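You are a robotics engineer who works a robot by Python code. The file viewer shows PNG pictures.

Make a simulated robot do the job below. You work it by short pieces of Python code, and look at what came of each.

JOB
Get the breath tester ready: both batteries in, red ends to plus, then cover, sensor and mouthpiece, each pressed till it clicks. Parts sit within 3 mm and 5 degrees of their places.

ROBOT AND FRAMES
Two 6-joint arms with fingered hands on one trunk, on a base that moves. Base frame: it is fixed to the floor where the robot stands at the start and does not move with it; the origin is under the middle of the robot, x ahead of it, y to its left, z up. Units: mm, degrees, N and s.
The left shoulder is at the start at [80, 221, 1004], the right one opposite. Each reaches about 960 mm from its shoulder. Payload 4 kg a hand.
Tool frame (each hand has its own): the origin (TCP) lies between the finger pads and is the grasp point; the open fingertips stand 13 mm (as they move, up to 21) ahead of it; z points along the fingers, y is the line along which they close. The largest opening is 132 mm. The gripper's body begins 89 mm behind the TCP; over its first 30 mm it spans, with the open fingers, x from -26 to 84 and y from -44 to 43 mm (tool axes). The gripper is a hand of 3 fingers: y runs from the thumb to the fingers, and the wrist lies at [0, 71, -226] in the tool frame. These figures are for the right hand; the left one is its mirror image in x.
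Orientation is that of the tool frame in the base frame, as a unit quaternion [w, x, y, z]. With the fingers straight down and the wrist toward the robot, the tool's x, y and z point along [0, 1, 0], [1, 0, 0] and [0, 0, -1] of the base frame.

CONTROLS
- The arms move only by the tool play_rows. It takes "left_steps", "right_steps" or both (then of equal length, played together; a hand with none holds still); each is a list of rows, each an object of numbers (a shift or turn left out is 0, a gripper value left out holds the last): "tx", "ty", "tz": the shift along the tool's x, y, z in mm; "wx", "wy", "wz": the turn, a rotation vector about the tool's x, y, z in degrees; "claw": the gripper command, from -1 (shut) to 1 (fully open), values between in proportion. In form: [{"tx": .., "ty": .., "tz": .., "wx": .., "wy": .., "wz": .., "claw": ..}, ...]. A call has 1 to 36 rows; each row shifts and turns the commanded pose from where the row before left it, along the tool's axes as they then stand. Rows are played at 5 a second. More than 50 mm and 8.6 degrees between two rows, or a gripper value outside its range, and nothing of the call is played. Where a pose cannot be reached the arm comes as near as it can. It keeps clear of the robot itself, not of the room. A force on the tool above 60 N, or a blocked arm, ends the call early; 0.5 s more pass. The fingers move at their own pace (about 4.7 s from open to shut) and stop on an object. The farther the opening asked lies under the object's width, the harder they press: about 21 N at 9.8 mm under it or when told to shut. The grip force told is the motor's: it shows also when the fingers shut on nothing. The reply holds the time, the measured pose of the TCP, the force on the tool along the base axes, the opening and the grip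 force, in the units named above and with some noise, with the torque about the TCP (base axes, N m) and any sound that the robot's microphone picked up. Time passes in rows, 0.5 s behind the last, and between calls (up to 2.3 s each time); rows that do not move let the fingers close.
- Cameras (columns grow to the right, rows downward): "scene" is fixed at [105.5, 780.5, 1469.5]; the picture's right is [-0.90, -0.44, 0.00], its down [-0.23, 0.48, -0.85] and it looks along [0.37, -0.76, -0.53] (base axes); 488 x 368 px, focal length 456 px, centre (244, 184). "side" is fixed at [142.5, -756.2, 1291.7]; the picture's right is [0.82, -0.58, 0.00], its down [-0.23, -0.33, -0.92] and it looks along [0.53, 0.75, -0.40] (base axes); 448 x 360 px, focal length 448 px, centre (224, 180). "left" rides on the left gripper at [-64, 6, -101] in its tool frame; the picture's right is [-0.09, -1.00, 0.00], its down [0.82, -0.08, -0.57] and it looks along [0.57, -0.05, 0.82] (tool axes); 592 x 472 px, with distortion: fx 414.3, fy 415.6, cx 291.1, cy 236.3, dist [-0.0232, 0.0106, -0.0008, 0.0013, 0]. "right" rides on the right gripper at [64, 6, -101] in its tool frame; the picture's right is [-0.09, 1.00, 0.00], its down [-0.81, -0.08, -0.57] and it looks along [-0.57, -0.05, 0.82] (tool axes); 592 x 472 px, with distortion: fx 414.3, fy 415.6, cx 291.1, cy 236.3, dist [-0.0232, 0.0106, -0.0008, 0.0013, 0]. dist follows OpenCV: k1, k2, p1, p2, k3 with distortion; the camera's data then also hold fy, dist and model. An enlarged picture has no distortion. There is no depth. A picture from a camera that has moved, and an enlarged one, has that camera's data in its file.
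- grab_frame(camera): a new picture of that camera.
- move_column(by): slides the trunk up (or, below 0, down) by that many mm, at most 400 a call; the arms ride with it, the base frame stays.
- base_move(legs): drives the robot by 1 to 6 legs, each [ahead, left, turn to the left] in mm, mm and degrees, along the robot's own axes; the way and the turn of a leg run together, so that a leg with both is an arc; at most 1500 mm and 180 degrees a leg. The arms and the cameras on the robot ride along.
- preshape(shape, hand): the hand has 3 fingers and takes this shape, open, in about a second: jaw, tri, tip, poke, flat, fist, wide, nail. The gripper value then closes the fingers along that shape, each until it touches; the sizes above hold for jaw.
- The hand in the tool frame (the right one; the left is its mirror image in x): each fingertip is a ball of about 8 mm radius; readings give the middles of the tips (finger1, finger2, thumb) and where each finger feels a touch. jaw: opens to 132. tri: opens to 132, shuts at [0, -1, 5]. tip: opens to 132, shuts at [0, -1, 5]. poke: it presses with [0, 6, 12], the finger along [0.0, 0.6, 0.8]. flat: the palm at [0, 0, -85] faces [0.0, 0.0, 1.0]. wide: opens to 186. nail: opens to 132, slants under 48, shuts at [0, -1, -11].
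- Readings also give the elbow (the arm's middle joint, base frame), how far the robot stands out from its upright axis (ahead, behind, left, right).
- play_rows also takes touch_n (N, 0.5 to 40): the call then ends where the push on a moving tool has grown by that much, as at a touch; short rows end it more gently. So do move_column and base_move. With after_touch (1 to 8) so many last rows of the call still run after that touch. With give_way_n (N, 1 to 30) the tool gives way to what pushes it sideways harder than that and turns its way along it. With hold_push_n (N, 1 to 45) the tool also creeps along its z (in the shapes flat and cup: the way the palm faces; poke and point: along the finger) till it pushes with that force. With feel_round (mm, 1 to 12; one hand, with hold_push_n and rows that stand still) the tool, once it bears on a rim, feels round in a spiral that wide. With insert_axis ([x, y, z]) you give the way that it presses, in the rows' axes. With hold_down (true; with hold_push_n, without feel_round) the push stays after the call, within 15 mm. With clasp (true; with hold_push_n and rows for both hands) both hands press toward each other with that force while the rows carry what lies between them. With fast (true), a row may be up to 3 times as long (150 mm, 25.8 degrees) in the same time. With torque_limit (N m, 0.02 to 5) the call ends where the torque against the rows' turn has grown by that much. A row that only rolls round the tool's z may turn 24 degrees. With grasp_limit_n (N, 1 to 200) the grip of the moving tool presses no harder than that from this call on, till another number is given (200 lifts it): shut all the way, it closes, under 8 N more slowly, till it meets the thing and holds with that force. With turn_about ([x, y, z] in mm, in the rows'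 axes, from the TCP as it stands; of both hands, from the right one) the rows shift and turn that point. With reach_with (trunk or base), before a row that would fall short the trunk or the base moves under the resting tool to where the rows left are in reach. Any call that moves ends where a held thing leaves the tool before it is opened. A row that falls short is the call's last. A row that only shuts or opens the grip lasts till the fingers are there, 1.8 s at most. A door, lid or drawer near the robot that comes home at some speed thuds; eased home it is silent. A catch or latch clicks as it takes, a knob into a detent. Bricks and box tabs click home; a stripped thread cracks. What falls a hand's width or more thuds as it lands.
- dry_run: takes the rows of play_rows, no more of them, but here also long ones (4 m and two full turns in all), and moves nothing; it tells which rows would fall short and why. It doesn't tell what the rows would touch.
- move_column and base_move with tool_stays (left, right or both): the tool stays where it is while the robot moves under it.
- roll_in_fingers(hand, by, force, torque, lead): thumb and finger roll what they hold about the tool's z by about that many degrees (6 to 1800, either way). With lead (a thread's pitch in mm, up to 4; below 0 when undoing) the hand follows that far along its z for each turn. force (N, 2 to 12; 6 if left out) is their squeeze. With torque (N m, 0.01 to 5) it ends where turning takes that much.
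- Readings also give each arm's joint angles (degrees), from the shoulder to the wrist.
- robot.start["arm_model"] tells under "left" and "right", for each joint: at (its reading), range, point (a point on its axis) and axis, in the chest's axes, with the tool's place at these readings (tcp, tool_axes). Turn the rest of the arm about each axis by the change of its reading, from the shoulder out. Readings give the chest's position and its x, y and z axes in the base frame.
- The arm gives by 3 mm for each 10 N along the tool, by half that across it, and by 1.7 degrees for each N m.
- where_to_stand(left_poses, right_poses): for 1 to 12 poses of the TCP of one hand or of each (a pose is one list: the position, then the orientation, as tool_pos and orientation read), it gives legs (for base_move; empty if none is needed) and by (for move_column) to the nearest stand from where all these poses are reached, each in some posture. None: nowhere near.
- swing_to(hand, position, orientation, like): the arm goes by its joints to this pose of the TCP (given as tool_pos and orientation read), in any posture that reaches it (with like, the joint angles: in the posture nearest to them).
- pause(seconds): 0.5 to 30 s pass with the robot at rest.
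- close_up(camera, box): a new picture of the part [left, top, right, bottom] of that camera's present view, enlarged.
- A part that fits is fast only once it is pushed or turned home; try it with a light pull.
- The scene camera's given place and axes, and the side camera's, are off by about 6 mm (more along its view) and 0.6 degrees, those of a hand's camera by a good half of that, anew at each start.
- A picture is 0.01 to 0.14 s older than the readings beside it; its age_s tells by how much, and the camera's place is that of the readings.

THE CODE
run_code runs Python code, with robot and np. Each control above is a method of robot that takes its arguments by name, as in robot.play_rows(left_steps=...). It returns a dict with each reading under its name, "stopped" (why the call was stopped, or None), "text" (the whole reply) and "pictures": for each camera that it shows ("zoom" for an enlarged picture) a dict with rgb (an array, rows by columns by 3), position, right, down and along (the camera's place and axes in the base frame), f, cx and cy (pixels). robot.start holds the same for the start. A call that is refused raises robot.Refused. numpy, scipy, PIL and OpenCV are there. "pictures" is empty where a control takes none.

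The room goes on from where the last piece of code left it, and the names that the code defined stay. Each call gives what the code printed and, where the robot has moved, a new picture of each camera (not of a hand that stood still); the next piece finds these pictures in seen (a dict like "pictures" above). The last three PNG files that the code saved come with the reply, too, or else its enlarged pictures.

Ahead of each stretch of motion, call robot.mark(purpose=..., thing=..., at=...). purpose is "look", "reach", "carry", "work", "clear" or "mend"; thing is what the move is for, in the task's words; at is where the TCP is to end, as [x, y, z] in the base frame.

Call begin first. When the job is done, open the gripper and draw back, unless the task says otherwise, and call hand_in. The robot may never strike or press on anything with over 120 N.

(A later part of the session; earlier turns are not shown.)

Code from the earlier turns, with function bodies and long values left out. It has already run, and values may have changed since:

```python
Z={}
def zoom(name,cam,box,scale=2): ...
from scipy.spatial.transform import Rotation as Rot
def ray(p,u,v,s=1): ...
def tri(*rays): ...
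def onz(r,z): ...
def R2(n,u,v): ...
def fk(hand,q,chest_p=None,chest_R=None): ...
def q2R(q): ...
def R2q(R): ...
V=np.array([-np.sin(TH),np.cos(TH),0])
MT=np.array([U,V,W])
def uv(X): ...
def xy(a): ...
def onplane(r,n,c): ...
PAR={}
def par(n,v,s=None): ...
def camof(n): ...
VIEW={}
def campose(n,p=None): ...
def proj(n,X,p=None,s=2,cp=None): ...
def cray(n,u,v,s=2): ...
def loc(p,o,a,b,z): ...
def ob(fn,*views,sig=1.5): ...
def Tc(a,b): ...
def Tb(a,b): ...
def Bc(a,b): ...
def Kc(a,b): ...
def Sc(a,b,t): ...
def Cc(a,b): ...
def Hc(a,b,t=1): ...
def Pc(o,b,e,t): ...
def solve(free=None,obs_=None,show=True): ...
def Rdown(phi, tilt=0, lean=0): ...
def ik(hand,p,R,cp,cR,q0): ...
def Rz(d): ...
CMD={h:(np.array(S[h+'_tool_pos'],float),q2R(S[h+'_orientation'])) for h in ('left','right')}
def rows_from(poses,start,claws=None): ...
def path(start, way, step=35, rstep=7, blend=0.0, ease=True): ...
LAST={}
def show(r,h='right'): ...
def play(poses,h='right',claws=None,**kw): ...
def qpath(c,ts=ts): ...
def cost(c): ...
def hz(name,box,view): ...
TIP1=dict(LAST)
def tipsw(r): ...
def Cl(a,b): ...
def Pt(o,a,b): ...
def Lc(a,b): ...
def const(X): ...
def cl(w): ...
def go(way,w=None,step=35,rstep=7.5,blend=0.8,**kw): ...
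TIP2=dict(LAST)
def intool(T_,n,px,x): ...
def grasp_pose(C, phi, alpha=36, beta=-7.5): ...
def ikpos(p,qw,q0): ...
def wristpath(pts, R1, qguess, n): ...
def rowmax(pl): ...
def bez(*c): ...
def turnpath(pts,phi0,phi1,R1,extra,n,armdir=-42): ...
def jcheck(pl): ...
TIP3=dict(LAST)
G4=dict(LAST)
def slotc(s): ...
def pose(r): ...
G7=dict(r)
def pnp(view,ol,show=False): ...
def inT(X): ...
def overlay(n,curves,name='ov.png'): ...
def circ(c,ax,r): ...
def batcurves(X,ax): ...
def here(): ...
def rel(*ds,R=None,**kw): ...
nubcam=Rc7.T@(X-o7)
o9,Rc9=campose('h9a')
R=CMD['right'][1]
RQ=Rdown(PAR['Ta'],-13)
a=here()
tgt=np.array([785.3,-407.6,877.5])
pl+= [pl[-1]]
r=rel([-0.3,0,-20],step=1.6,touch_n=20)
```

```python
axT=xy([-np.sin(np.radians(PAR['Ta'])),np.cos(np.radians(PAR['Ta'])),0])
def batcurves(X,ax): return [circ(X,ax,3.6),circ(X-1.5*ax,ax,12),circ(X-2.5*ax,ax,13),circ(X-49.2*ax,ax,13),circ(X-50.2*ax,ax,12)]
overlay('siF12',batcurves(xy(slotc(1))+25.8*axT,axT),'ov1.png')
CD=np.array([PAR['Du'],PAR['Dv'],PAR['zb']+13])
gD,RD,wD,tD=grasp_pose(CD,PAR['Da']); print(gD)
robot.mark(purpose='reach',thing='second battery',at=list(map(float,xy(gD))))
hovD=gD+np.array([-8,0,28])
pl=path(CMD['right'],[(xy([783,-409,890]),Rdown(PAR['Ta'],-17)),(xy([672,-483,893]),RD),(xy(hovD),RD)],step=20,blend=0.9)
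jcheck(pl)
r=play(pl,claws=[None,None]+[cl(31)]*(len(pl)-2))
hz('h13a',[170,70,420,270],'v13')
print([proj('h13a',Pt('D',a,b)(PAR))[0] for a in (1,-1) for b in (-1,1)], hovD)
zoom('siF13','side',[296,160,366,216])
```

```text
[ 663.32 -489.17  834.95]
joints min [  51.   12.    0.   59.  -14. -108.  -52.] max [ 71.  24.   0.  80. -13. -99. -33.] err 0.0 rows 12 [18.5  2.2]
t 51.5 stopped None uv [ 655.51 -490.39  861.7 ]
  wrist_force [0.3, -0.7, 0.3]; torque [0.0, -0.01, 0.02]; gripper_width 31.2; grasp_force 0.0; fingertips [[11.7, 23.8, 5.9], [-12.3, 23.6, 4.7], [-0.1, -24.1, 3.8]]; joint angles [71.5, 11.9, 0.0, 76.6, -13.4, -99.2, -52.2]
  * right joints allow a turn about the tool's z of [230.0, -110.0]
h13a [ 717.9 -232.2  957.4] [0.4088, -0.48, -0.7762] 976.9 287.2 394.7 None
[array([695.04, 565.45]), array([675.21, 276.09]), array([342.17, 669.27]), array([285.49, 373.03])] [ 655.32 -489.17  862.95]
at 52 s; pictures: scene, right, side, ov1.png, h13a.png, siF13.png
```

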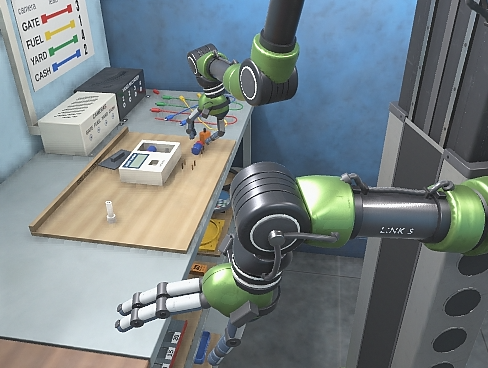

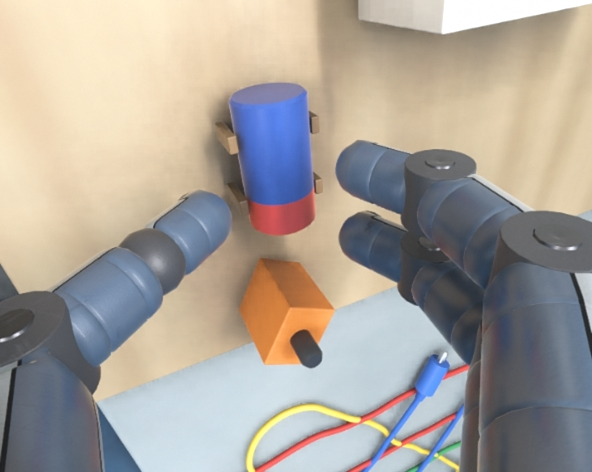

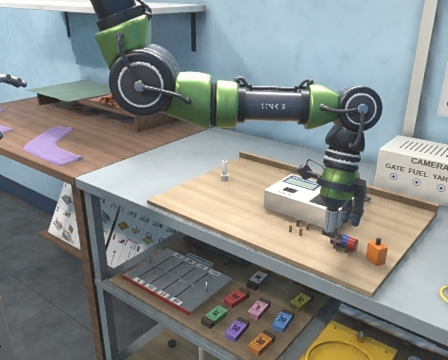

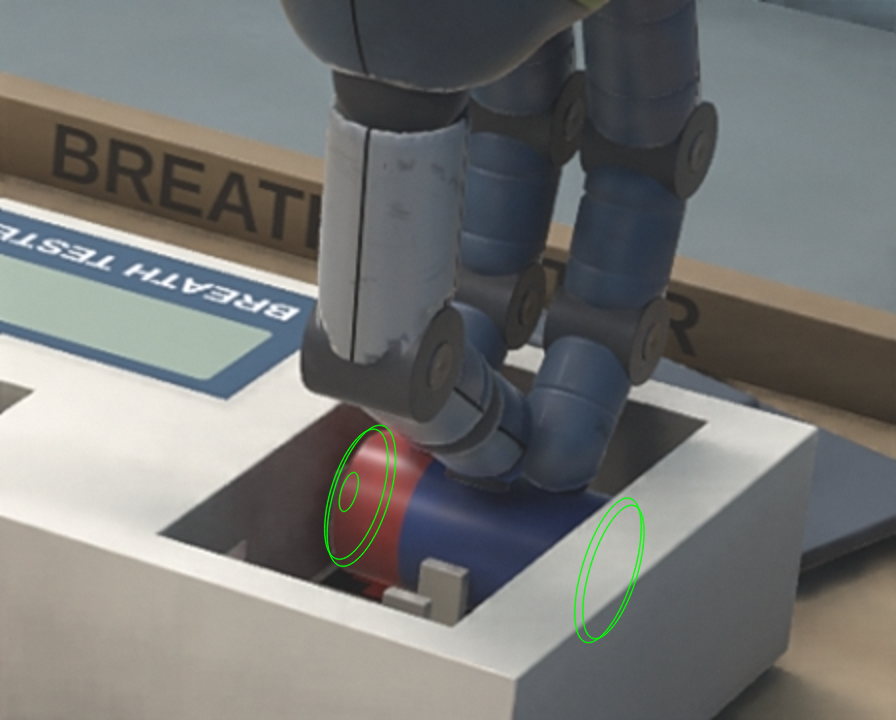

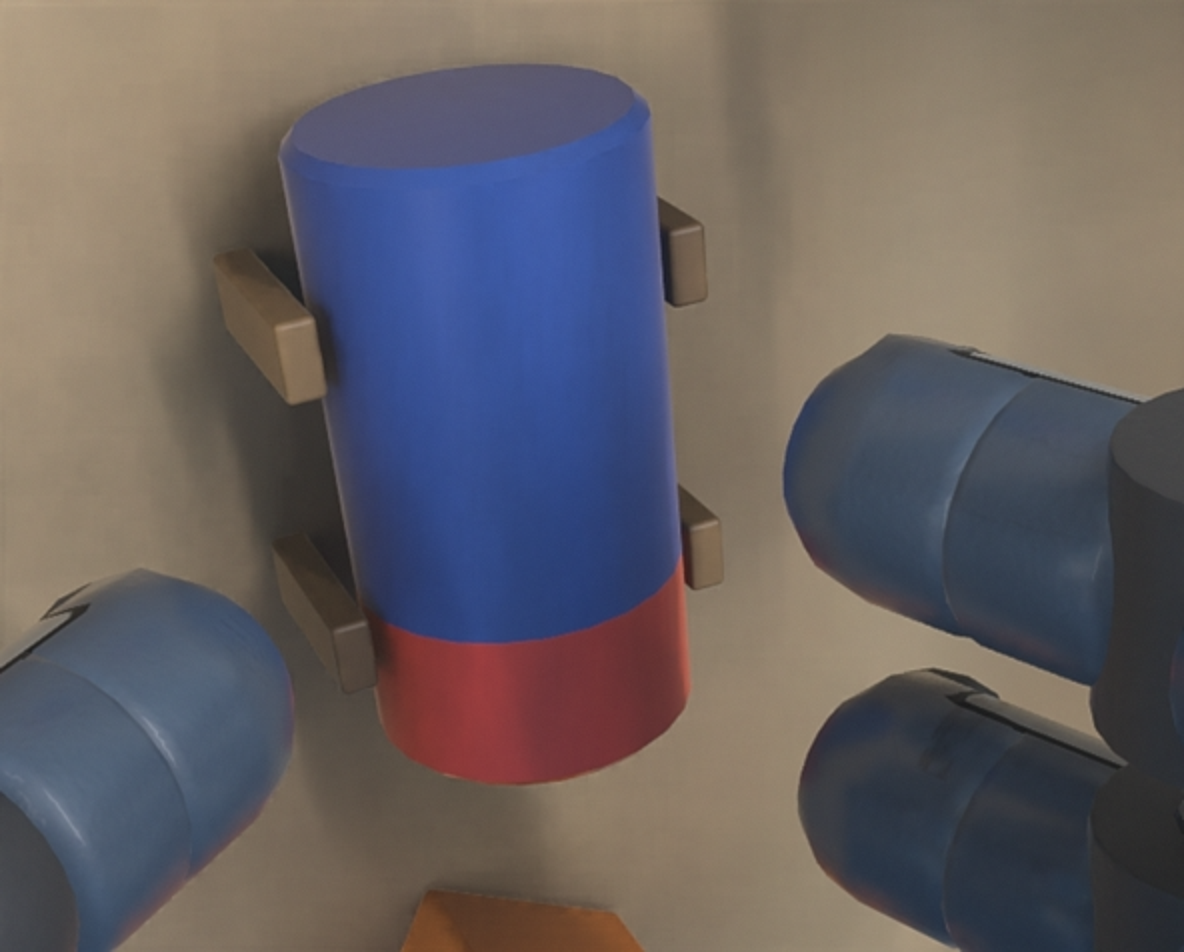

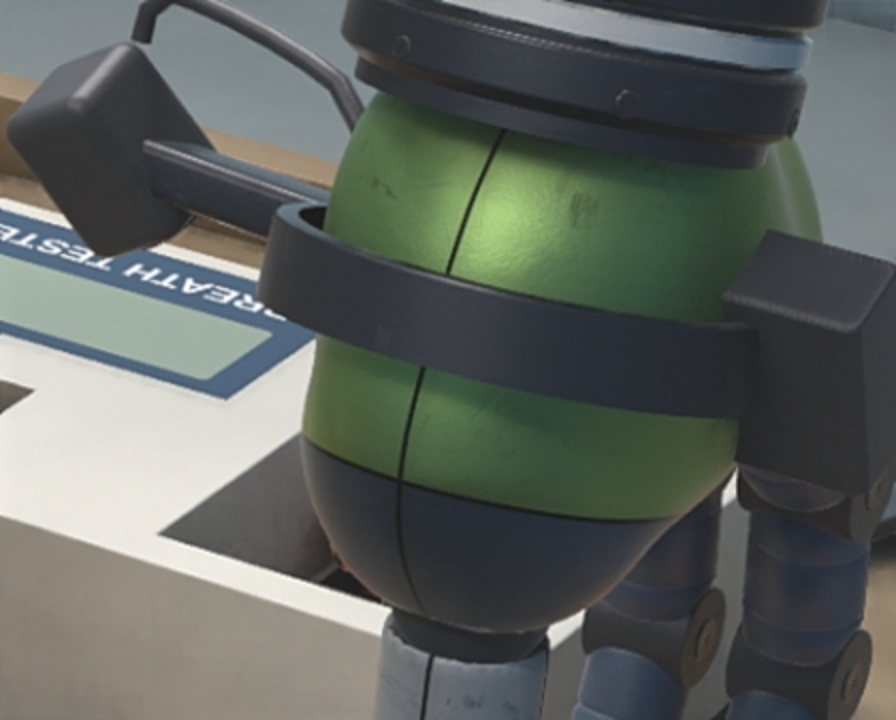

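```python
pnp('v13',[(Pt('D',1,-1),'h13a',706,554),(Pt('D',1,1),'h13a',686,265),(Pt('D',-1,-1),'h13a',356,657),(Pt('D',-1,1),'h13a',300,360)])
def truetcp(n,r=None):
    # TCP by the fitted camera pose of this view
    r=r or LAST; p,R=pose(r); q=dict(PAR)
    for k in 'tr':
        for i in range(3): q[f'{VIEW[n]}_{k}{i}']=0
    o0,R0=campose(n,q); o1,R1=campose(n)
    Rt=R1@R0.T@R
    return o1-Rt@CAMT,Rt
def camt(n,r):
    p,R=pose(r); q=dict(PAR)
    for k in 'tr':
        for i in range(3): q[f'{VIEW[n]}_{k}{i}']=0
    return R.T@(campose(n,q)[0]-p)
cs=np.array([camt('h1a',TIP1),camt('h2a',TIP2),camt('h3a',TIP3),camt('h4a',G4),camt('h7a',G7),camt('h13a',LAST)]); print(cs); CAMT=cs.mean(0)
pt,Rt=truetcp('h13a'); print(uv(pt),here(),np.degrees(Rot.from_matrix(Rt@RD.T).as_rotvec()))
hz('h13b',[215,250,365,370],'v13')
print([(a,b,t,proj('h13b',Sc(a,b,t)(PAR))[0]) for a in (1,-1) for b in (-1,1) for t in (0,1)])
zoom('scF13','scene',[115,120,185,173]); overlay('scF13',batcurves(xy(slotc(1))+25.1*axT,axT),'ov1.png')
```

```text
rms 0.3582529206948868
v13_t0=-0.77±0.47; v13_t1=0.97±0.47; v13_t2=-0.69±0.44; v13_r0=-0.01±0.18; v13_r1=-0.06±0.18; v13_r2=0.02±0.14
[[  62.92    7.49  -98.73]
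 [  63.57    7.66  -98.87]
 [  62.92    8.57 -100.19]
 [  62.9     9.02  -99.13]
 [  63.64    6.57  -99.96]
 [  64.37    9.05  -98.51]]
[ 655.42 -489.74  862.11] [ 655.32 -489.17  862.95] [0.05 0.09 0.  ]
h13b [ 717.9 -232.2  957.4] [0.4088, -0.48, -0.7762] 1629.0 300.8 -52.1 None
[(1, -1, 0, array([499.15, 489.34])), (1, -1, 1, array([733.7 , 898.32])), (1, 1, 0, array([670.57,  99.38])), (1, 1, 1, array([948.21, 471.02])), (-1, -1, 0, array([193.63, 473.86])), (-1, -1, 1, array([393.44, 906.74])), (-1, 1, 0, array([357.23,  60.07])), (-1, 1, 1, array([599.35, 450.51]))]
at 52 s; pictures: h13b.png, scF13.png, ov1.png
```

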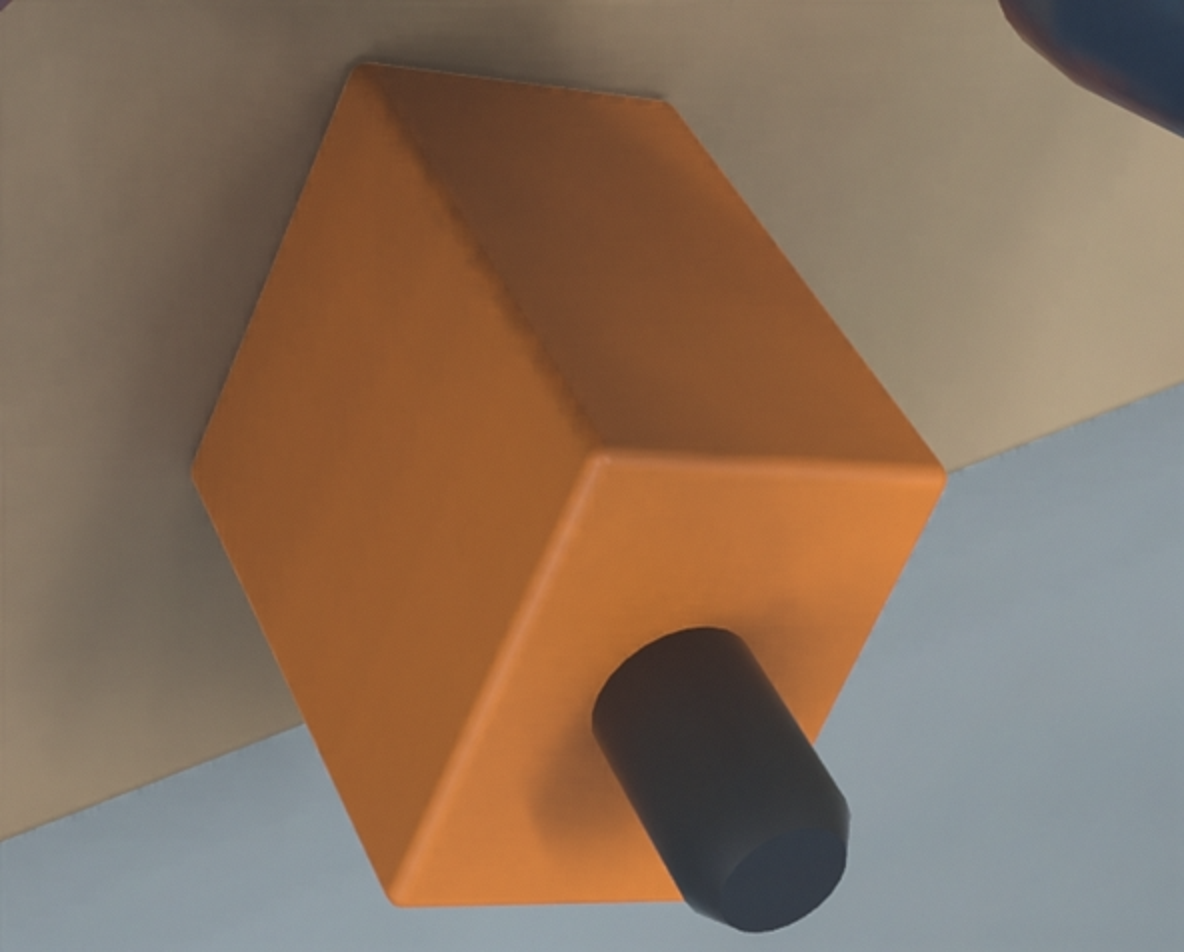

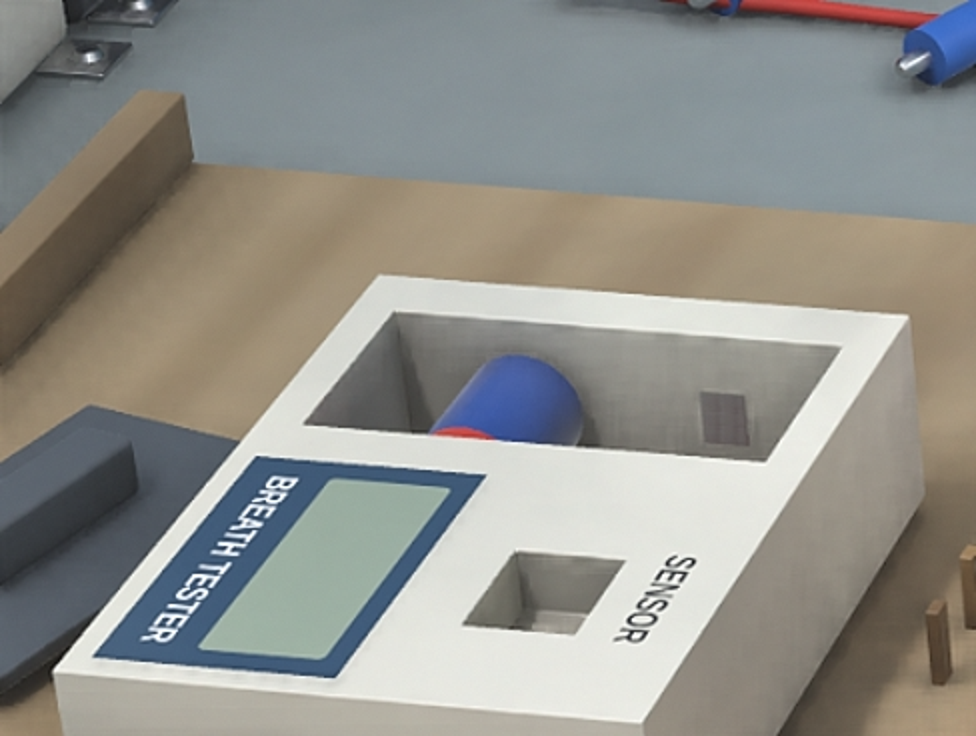

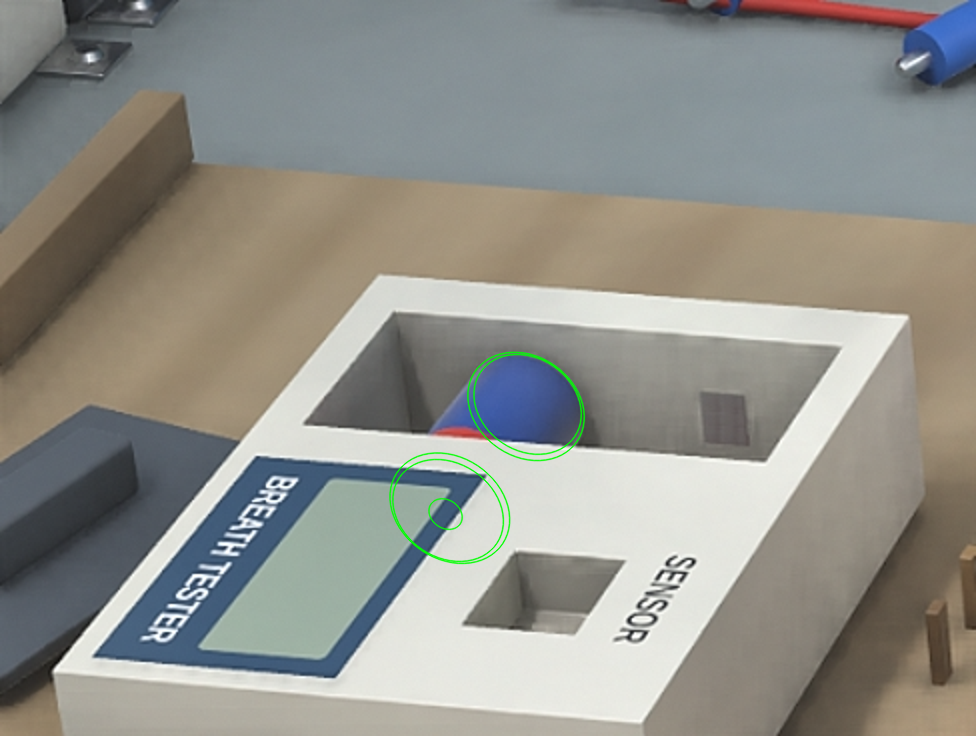

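```python
ob(Sc(1,1,0),('h13b',667,99),sig=3);ob(Sc(1,1,1),('h13b',949,474),sig=2.5);ob(Sc(-1,-1,0),('h13b',189,471),sig=3);ob(Sc(-1,-1,1),('h13b',391,908),sig=2.5);ob(Sc(-1,1,0),('h13b',354,60),sig=3);ob(Sc(-1,1,1),('h13b',599,455),sig=2.5)
ob(lambda p: loc(p,'S',0,0,p['zb']+p['Sh']+p['Sn']),('h13b',785,880),sig=3)
off=np.array([-0.3,0.5,0.6])
r=go([(gD+off+np.array([-0.2,0,2.0]),RD)],step=5,touch_n=3)
if not r['stopped']:
    pl=[(xy(gD+off+np.array([-0.4,0,1.2])),RD),(xy(gD+off+np.array([-0.5,0,0.0])),RD)]
    pl+= [pl[-1]]*2
    r=play(pl,claws=[cl(26.5),cl(26.5),cl(26.5),-1],grasp_limit_n=10)
    hz('h14a',[170,90,420,290],'v14')
    if 19<r['right_gripper_width']<25 and len(r.get('right_touch',[]))==3:
        robot.mark(purpose='carry',thing='second battery',at=list(map(float,xy(slotc(-1)+np.array([4,0,21])))))
        r=rel([0,0,12],step=4)
        hz('h15a',[170,90,420,290],'v15')
```

```text
t 53.3 stopped None uv [ 662.26 -487.99  836.8 ]
  wrist_force [0.7, 0.1, 0.1]; torque [-0.01, 0.0, 0.0]; gripper_width 31.2; grasp_force 0.0; fingertips [[11.7, 23.8, 5.9], [-12.3, 23.6, 4.7], [-0.1, -24.1, 3.8]]; joint angles [70.8, 13.2, 0.0, 70.6, -13.2, -94.7, -50.4]
  * right joints allow a turn about the tool's z of [230.0, -110.0]
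t 55.1 stopped None uv [ 663.14 -489.6   835.2 ]
  wrist_force [1.3, 0.0, 1.6]; torque [-0.04, -0.07, 0.02]; gripper_width 20.7; grasp_force 9.9; fingertips [[11.8, 18.7, 5.1], [-11.8, 19.1, 5.0], [0.0, -17.2, 2.6]]; joint angles [70.8, 13.3, 0.0, 70.1, -13.2, -94.4, -50.3]
  * left_mean force [0.1, 0.02, -0.16]
  * right_mean force [0.89, 0.24, 1.04]
  * right_touch [[12.9, 13.0, 6.8], [-12.3, 14.3, 7.8], [-0.1, -11.8, 5.3]]
  * right joints allow a turn about the tool's z of [230.0, -110.0]
h14a [ 723.6 -230.5  930. ] [0.4102, -0.4814, -0.7746] 977.2 287.1 347.3 None
t 56.5 stopped None uv [ 662.8  -489.71  847.1 ]
  wrist_force [-0.3, -0.4, -0.2]; torque [-0.02, -0.01, 0.01]; gripper_width 19.3; grasp_force 9.9; fingertips [[12.3, 17.2, 4.5], [-11.9, 16.3, 5.4], [0.0, -17.2, 2.6]]; joint angles [70.8, 13.0, 0.0, 72.6, -13.2, -96.5, -50.8]
  * right_touch [[12.6, 11.5, 6.6], [-10.8, 11.1, 7.2], [-0.6, -11.8, 5.9]]
  * right joints allow a turn about the tool's z of [230.0, -110.0]
h15a [ 724.6 -230.5  941.5] [0.4084, -0.4834, -0.7744] 977.2 287.1 347.3 None
at 57 s; pictures: scene, right, side, h14a.png, h15a.png
```

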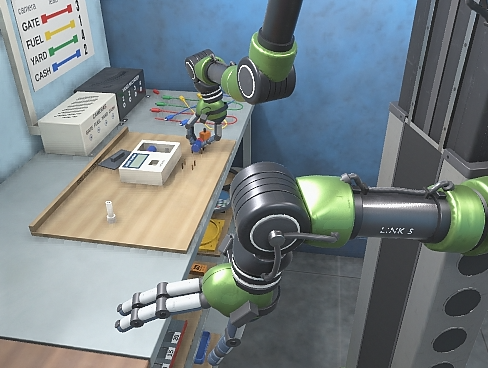

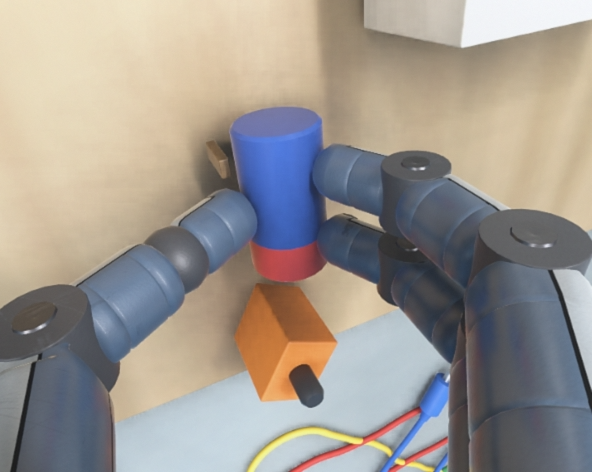

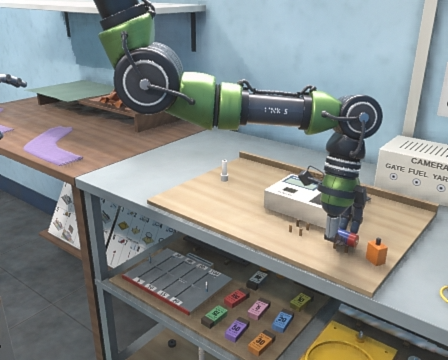

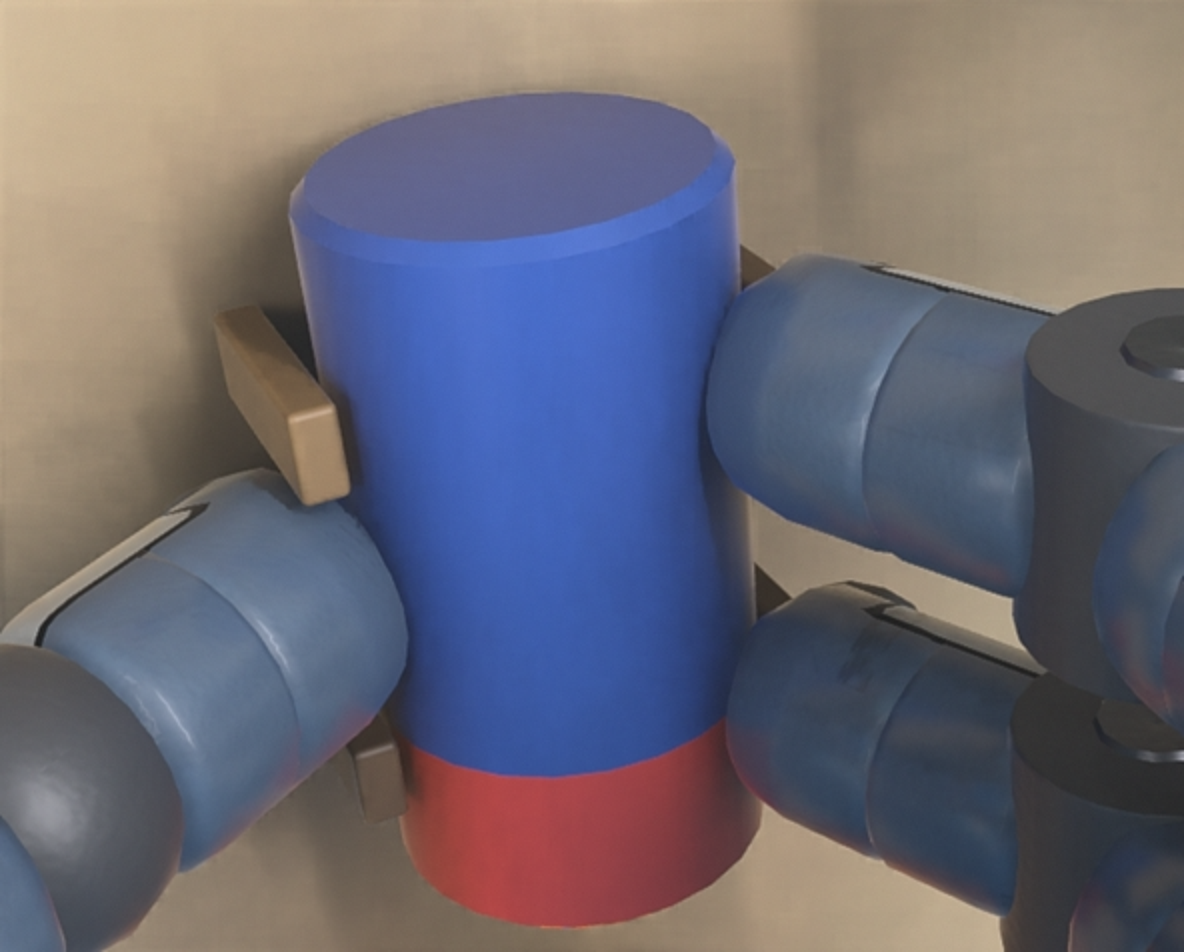

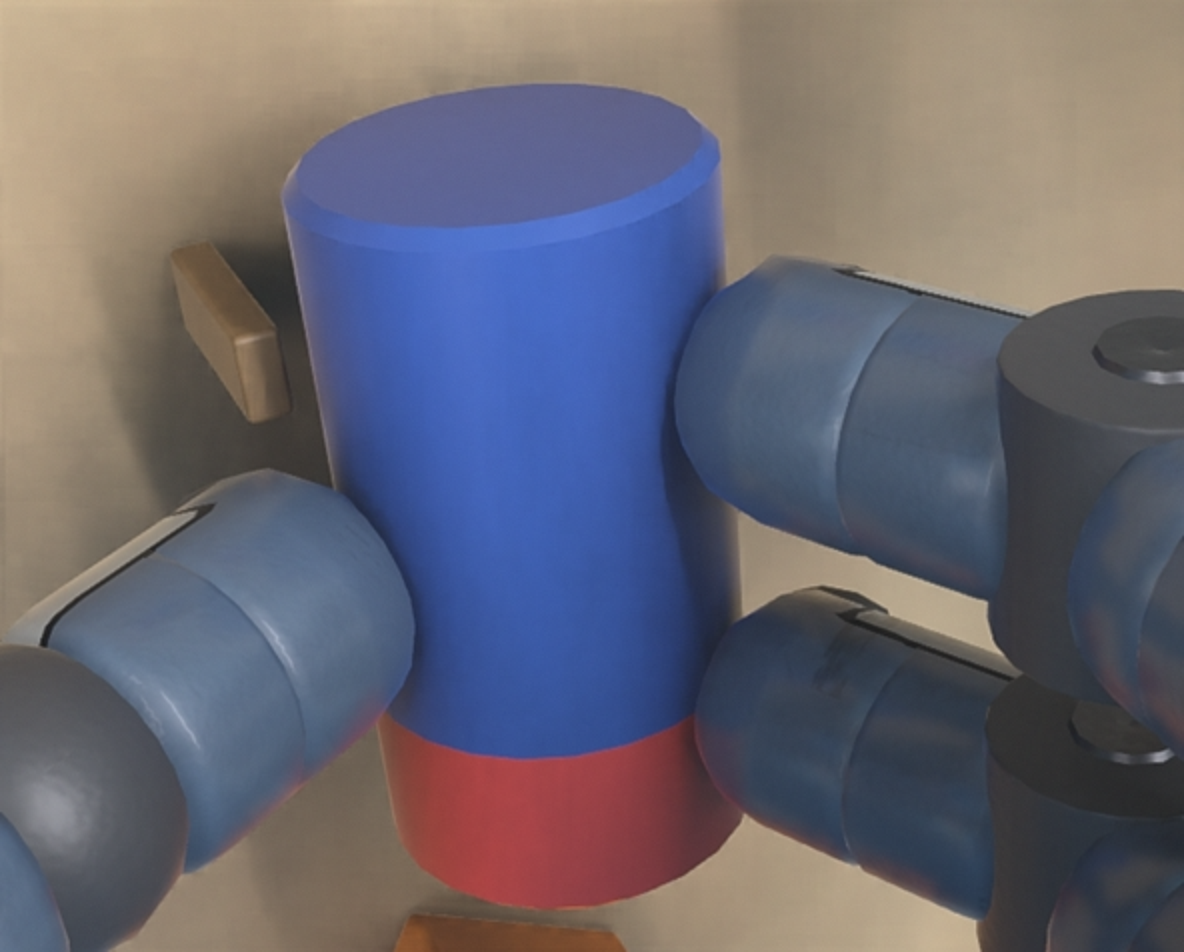

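```python
r=robot.pause(seconds=1.0); show(r)
hz('h16a',[170,90,420,290],'v16')
def redstat(n):
    im=Z[n]['rgb'].astype(int); m=(im[...,0]>im[...,2]+35)&(im[...,1]<im[...,2]+12)&(im[...,0]>1.5*im[...,1]); b=(im[...,2]>im[...,0]+40)&(im[...,2]>im[...,1]+35)
    ys,xs=np.nonzero(m); yb,xb=np.nonzero(b[:120]); return np.round([xs.mean(),ys.mean(),m.sum(),xb.mean(),yb.mean(),len(xb)],2)
for n in ('h14a','h15a','h16a'): print(redstat(n))
```

```text
t 57.5 stopped None uv [ 662.54 -489.53  846.7 ]
  wrist_force [0.3, 0.3, -0.9]; torque [-0.01, -0.01, -0.01]; gripper_width 19.3; grasp_force 9.9; fingertips [[12.3, 17.2, 4.5], [-11.9, 16.3, 5.4], [0.0, -17.2, 2.6]]; joint angles [70.8, 13.0, 0.0, 72.6, -13.2, -96.4, -50.8]
  * left_mean force [0.14, -0.11, -0.01]
  * right_mean force [0.2, 0.0, -0.69]
  * right_touch [[11.9, 10.6, 7.5], [-11.3, 10.9, 7.1], [0.1, -10.2, 5.2]]
h16a [ 724.4 -230.4  941.1] [0.4082, -0.4833, -0.7745] 977.2 287.1 347.3 None
[  284.14   418.84 11029.     270.69    99.01  8418.  ]
[  274.05   410.15 10409.     257.2     87.92 13142.  ]
[  273.57   410.06 10417.     257.34    88.61 12852.  ]
at 58 s; pictures: scene, side, h16a.png
```

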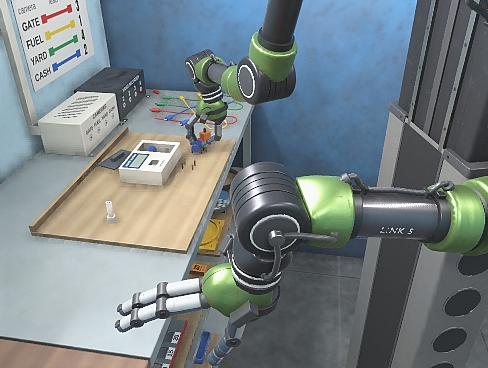

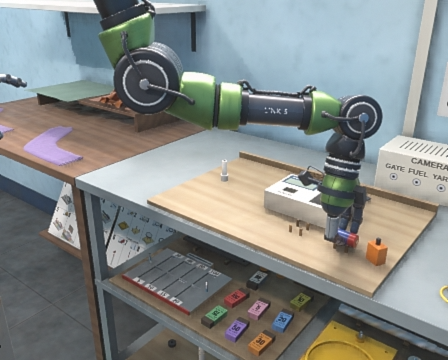

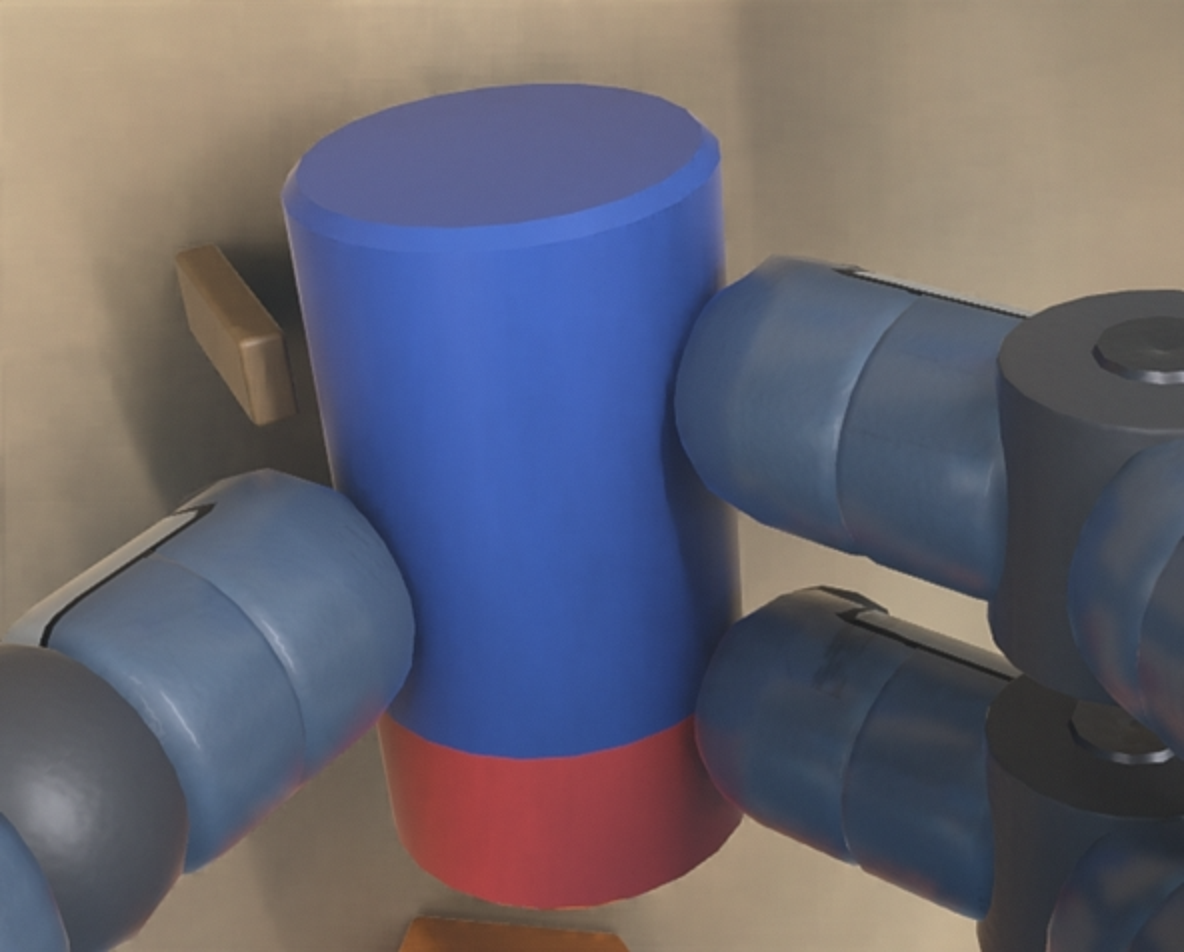

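```python
inD=np.array([0.3,-0.2,11.6])
RP2=Rdown(180+PAR['Ta'],-16)
sD=slotc(-1)+np.array([0,-0.6,0])
hov2=uv(xy(sD+np.array([0,0,37]))-RP2@inD); print(hov2)
a0=here()
for ex in (8,12,16,20):
    pl=turnpath(bez(a0,[658,-488,925],[725,-425,925],hov2),359,179.4,RP2,ex,26,armdir=-45); Q=jcheck(pl)
    if Q[:,5].min()>-110: break
worst=1e9
for p,R in pl:
    pts=np.vstack([circ(p+R@(inD+[s*25,0,0]),R[:,0],13) for s in (-1,1)]+[circ(p+R@np.array(c),R[:,0],10) for c in ([0,-18,3],[0,-30,-14],[12,17,5],[-12,17,5],[12,34,-10],[-12,34,-10])])@MT.T
    dT=np.linalg.norm(np.maximum(0,np.maximum([709,-451,0]-pts,pts-[829,-275,859.3])),axis=1).min()
    dS=np.linalg.norm(np.maximum(0,np.maximum([642,-575,0]-pts,pts-[677,-537,862])),axis=1).min()
    worst=min(worst,dT,dS); print(round(dT),round(dS),end=' | ')
assert worst>4 and Q[:,5].min()>-110 and rowmax(pl)[1]<8.6
r=play(pl); G17=dict(r)
hz('h17a',[60,0,460,319],'v17')
zoom('scF17','scene',[125,120,195,173])
zoom('siF17','side',[290,165,360,221])
print(proj('h17a',[f(PAR) for f in (Bc(-1,-1),Tc(-1,-1),Bc(-1,1),Bc(1,-1),Cl(1,-1),Cl(-1,1))]))
```

```text
[ 749.4  -407.93  888.14]
joints min [  55.   13.    0.   73.  -12. -119.  -48.] max [ 71.  17.   0.  81.  37. -72. 143.] err 0.0 rows 26 [8.8 7.3]
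joints min [  55.   12.    0.   73.  -12. -116.  -48.] max [ 71.  15.   0.  84.  37. -72. 143.] err 0.0 rows 26 [8.8 7.3]
joints min [  55.   10.    0.   73.  -12. -114.  -48.] max [ 72.  15.   0.  86.  37. -72. 143.] err 0.0 rows 26 [8.9 7.3]
joints min [  55.    7.    0.   73.  -12. -111.  -47.] max [ 72.  15.   0.  89.  37. -72. 143.] err 0.0 rows 26 [8.9 7.3]
31 23 | 29 22 | 27 22 | 25 23 | 23 26 | 22 31 | 22 36 | 24 42 | 27 48 | 31 55 | 33 61 | 35 67 | 35 72 | 32 77 | 29 81 | 26 86 | 23 89 | 21 92 | 20 95 | 19 99 | 17 104 | 15 109 | 13 113 | 10 115 | 7 118 | 5 119 | Traceback (most recent call last):
  File "code46", line 16, in <module>
    assert worst>4 and Q[:,5].min()>-110 and rowmax(pl)[1]<8.6
           ^^^^^^^^^^^^^^^^^^^^^^^^^^^^^^^^^^^^^^^^^^^^^^^^^^^
AssertionError
at 58 s; pictures: none, as the robot has not moved
```

```python
d=robot.dry_run(right_steps=rows_from(pl,CMD['right']))['text']; print(d)
assert d.startswith('every row')
r=play(pl); G17=dict(r)
hz('h17a',[60,0,460,319],'v17')
zoom('scF17','scene',[125,120,195,173])
zoom('siF17','side',[290,165,360,221])
print(proj('h17a',[f(PAR) for f in (Bc(-1,-1),Tc(-1,-1),Bc(-1,1),Bc(1,-1),Cl(1,-1),Cl(-1,1))]))
```

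```text
every row is in reach
right fingertips at the last pose, as now bent (base frame): [[820.0, -198.0, 888.0], [813.0, -174.0, 888.0], [849.0, -177.0, 880.0]]
t 63.2 stopped None uv [ 750.42 -407.39  888.2 ]
  wrist_force [-0.4, 0.1, -0.7]; torque [-0.02, 0.02, 0.02]; gripper_width 19.6; grasp_force 10.1; fingertips [[12.3, 15.9, 5.3], [-11.9, 16.3, 5.4], [0.0, -17.2, 2.6]]; joint angles [54.9, 15.1, 0.0, 76.7, 14.4, -72.0, 142.8]
  * right_touch [[11.0, 11.5, 6.9], [-12.2, 11.2, 7.1], [-0.1, -11.2, 6.3]]
  * right joints allow a turn about the tool's z of [20.0, -110.0]
h17a [ 872.5 -237.7  987.1] [-0.319, 0.506, -0.8014] 607.3 343.0 351.4 None
[[ 843.55  257.09]
 [ 929.36   80.16]
 [ 852.48  667.46]
 [-148.37  438.32]
 [ 364.94  514.5 ]
 [ 476.37  491.45]]
at 63 s; pictures: scene, right, side, h17a.png, scF17.png, siF17.png
```

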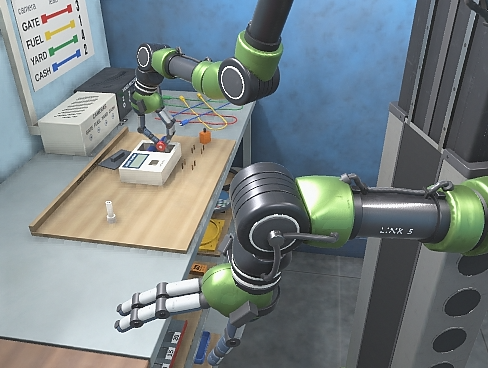

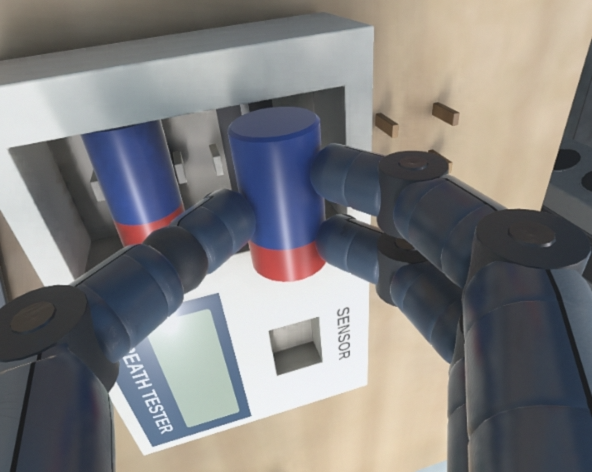

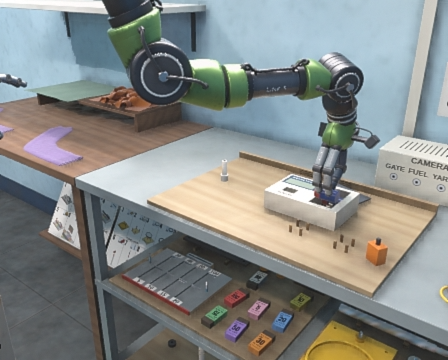

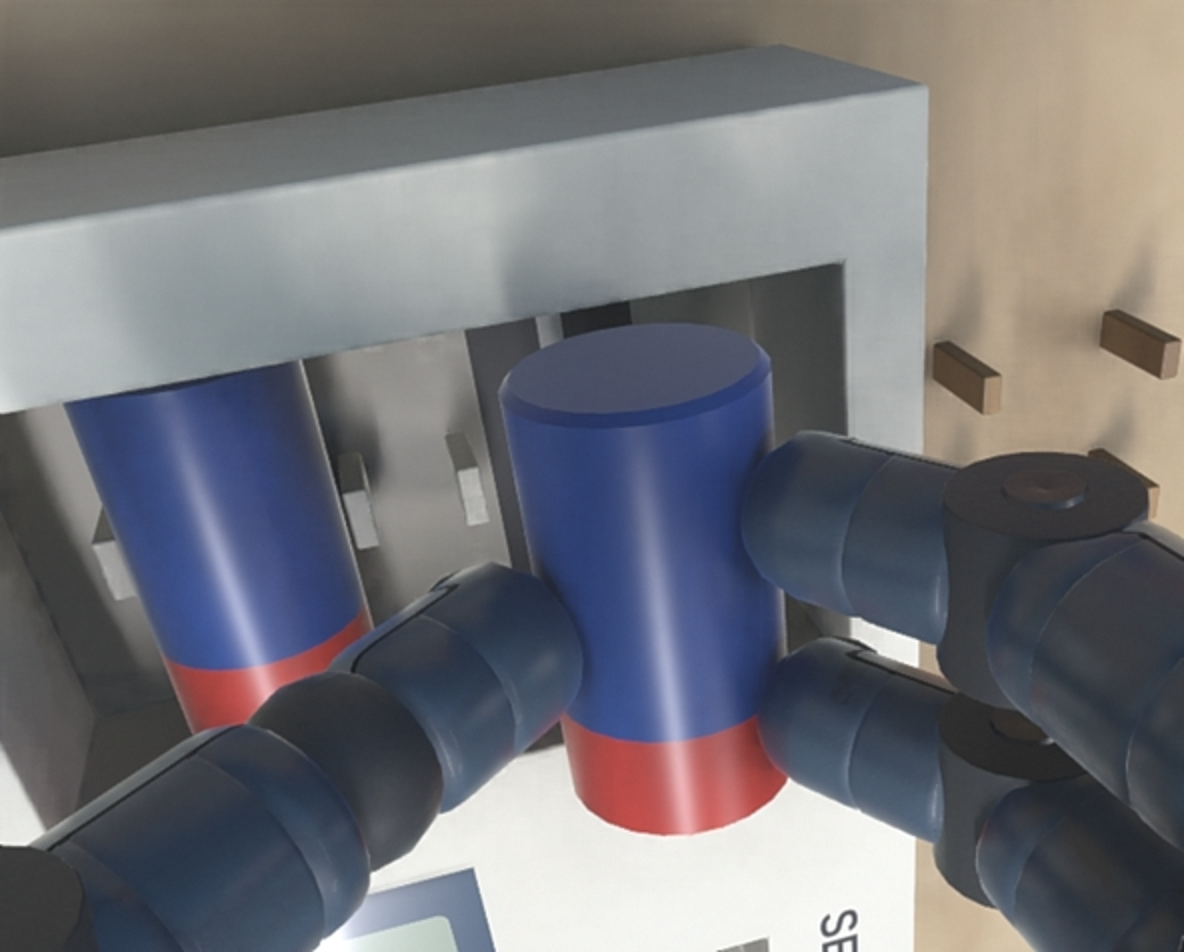

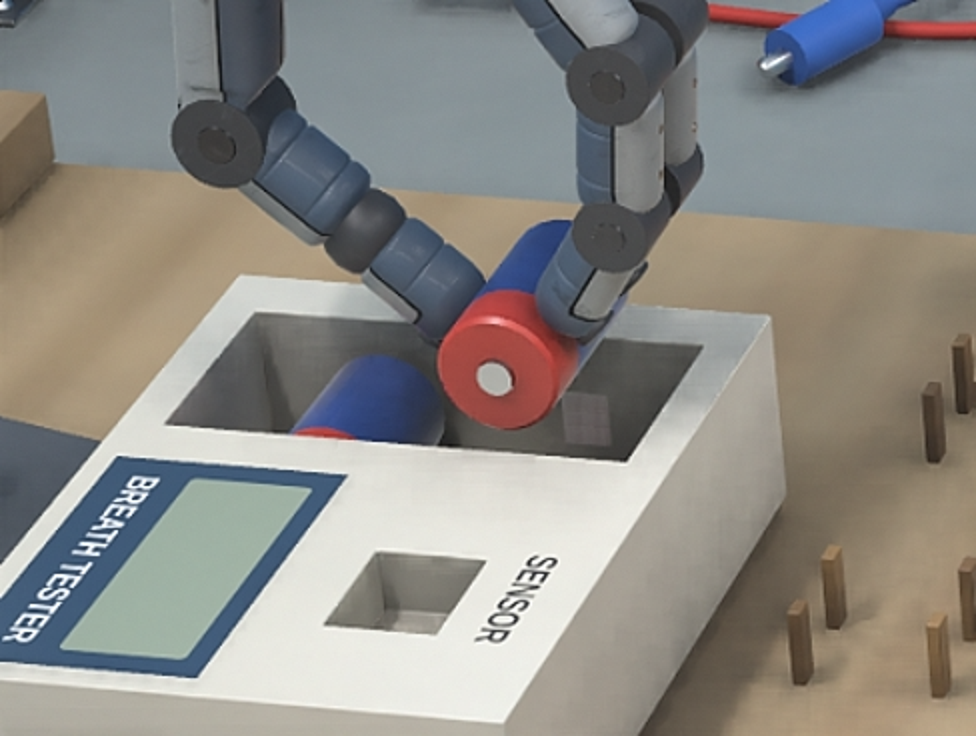

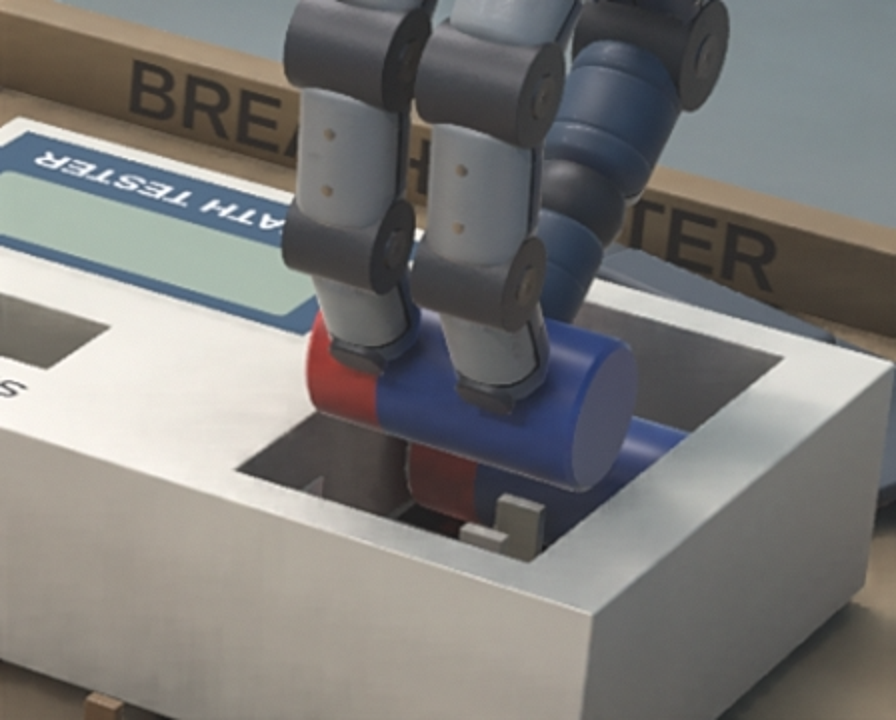

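```python
pnp('v17',[(Bc(-1,-1),'h17a',845,260),(Tc(-1,-1),'h17a',928,85),(Cl(1,-1),'h17a',360,519),(Cl(-1,1),'h17a',473,496),(Lc(-1,-1),'h17a',472,868),(Pt('A',1,-1),'h17a',992,396),(Pt('A',-1,-1),'h17a',1170,359)])
X,e=tri(cray('h17a',634,368),cray('siF17',606,417)); print('blue',inT(X),e)
o,Rc=campose('h17a'); bluecam=Rc.T@(X-o)
print('nub',inT(onplane(cray('scF17',493,378),V,V@X+50.2)))
overlay('h17a',batcurves(X+50.2*axT,axT),'ov1.png')
```

```text
rms 0.6784464094645207
v17_t0=-0.14±0.39; v17_t1=-0.40±0.44; v17_t2=0.78±0.25; v17_r0=0.13±0.15; v17_r1=0.19±0.13; v17_r2=-0.08±0.09
blue [-22.42 -25.29  15.48] [0.3, 0.3]
nub [-22.26  24.92  16.02]
at 63 s; pictures: ov1.png
```

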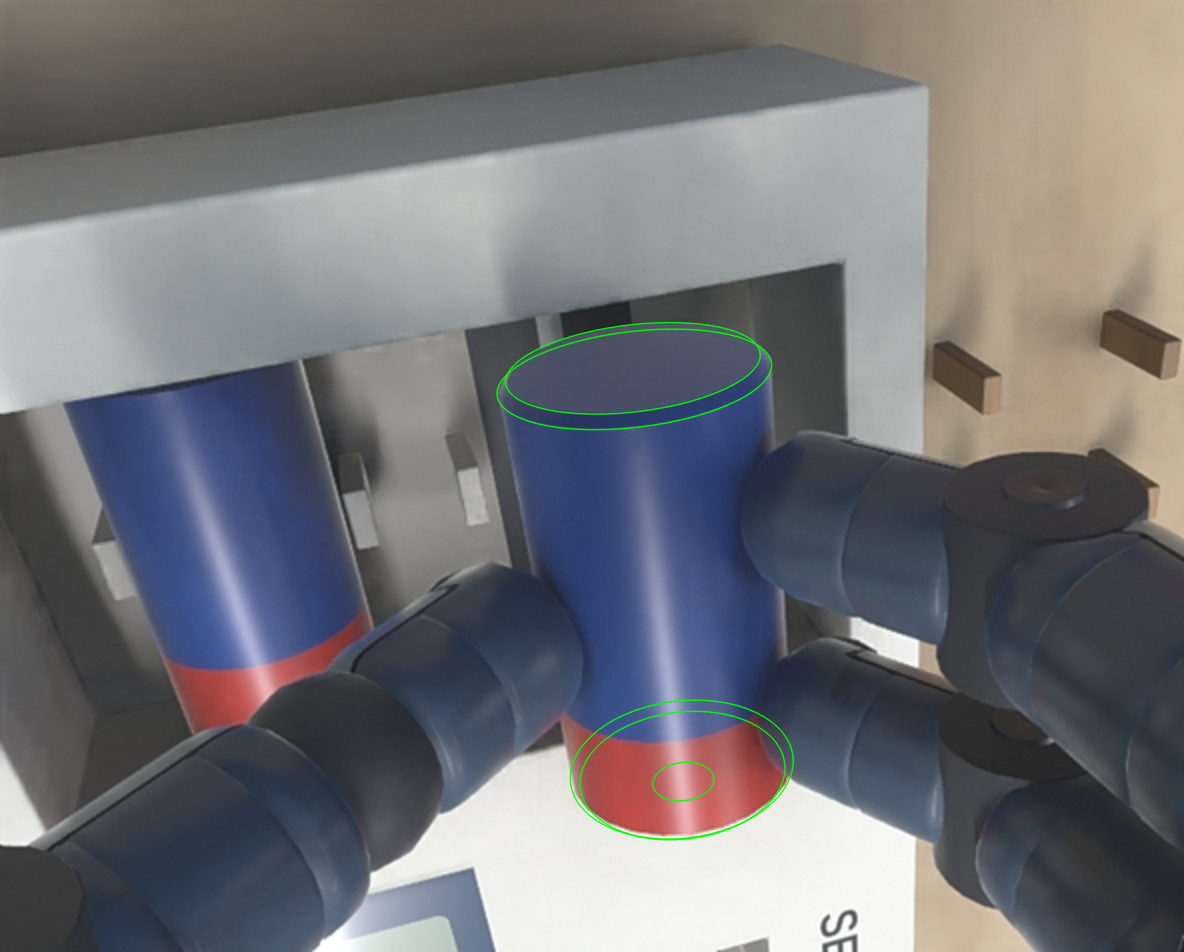

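```python
r=rel([0.5,0.3,-3],[0.5,0.3,-22.5],step=3.5,blend=0.3,touch_n=2.5)
hz('h18a',[60,0,460,319],'v18')
zoom('scF18','scene',[125,120,195,173])
print(proj('h18a',[f(PAR) for f in (Bc(-1,-1),Tc(-1,-1),Bc(1,-1),Cl(1,-1),Cl(-1,1))]))
```

```text
t 65.2 stopped None uv [ 750.22 -408.79  865.5 ]
  wrist_force [0.3, 0.0, -0.2]; torque [-0.01, -0.01, -0.03]; gripper_width 19.6; grasp_force 10.1; fingertips [[12.3, 15.9, 5.3], [-11.9, 16.3, 5.4], [0.0, -17.2, 2.6]]; joint angles [54.9, 15.7, 0.0, 72.2, 14.8, -68.3, 141.7]
  * right_touch [[10.8, 11.1, 6.9], [-12.5, 11.3, 6.9], [-0.1, -10.8, 5.8]]
  * right joints allow a turn about the tool's z of [20.0, -90.0]
h18a [ 873.9 -238.7  965.1] [-0.3195, 0.5047, -0.8019] 607.3 343.0 351.4 None
[[ 942.9   327.12]
 [1049.27  127.79]
 [-202.19  548.73]
 [ 389.4   604.13]
 [ 513.91  577.01]]
at 65 s; pictures: scene, right, side, h18a.png, scF18.png
```

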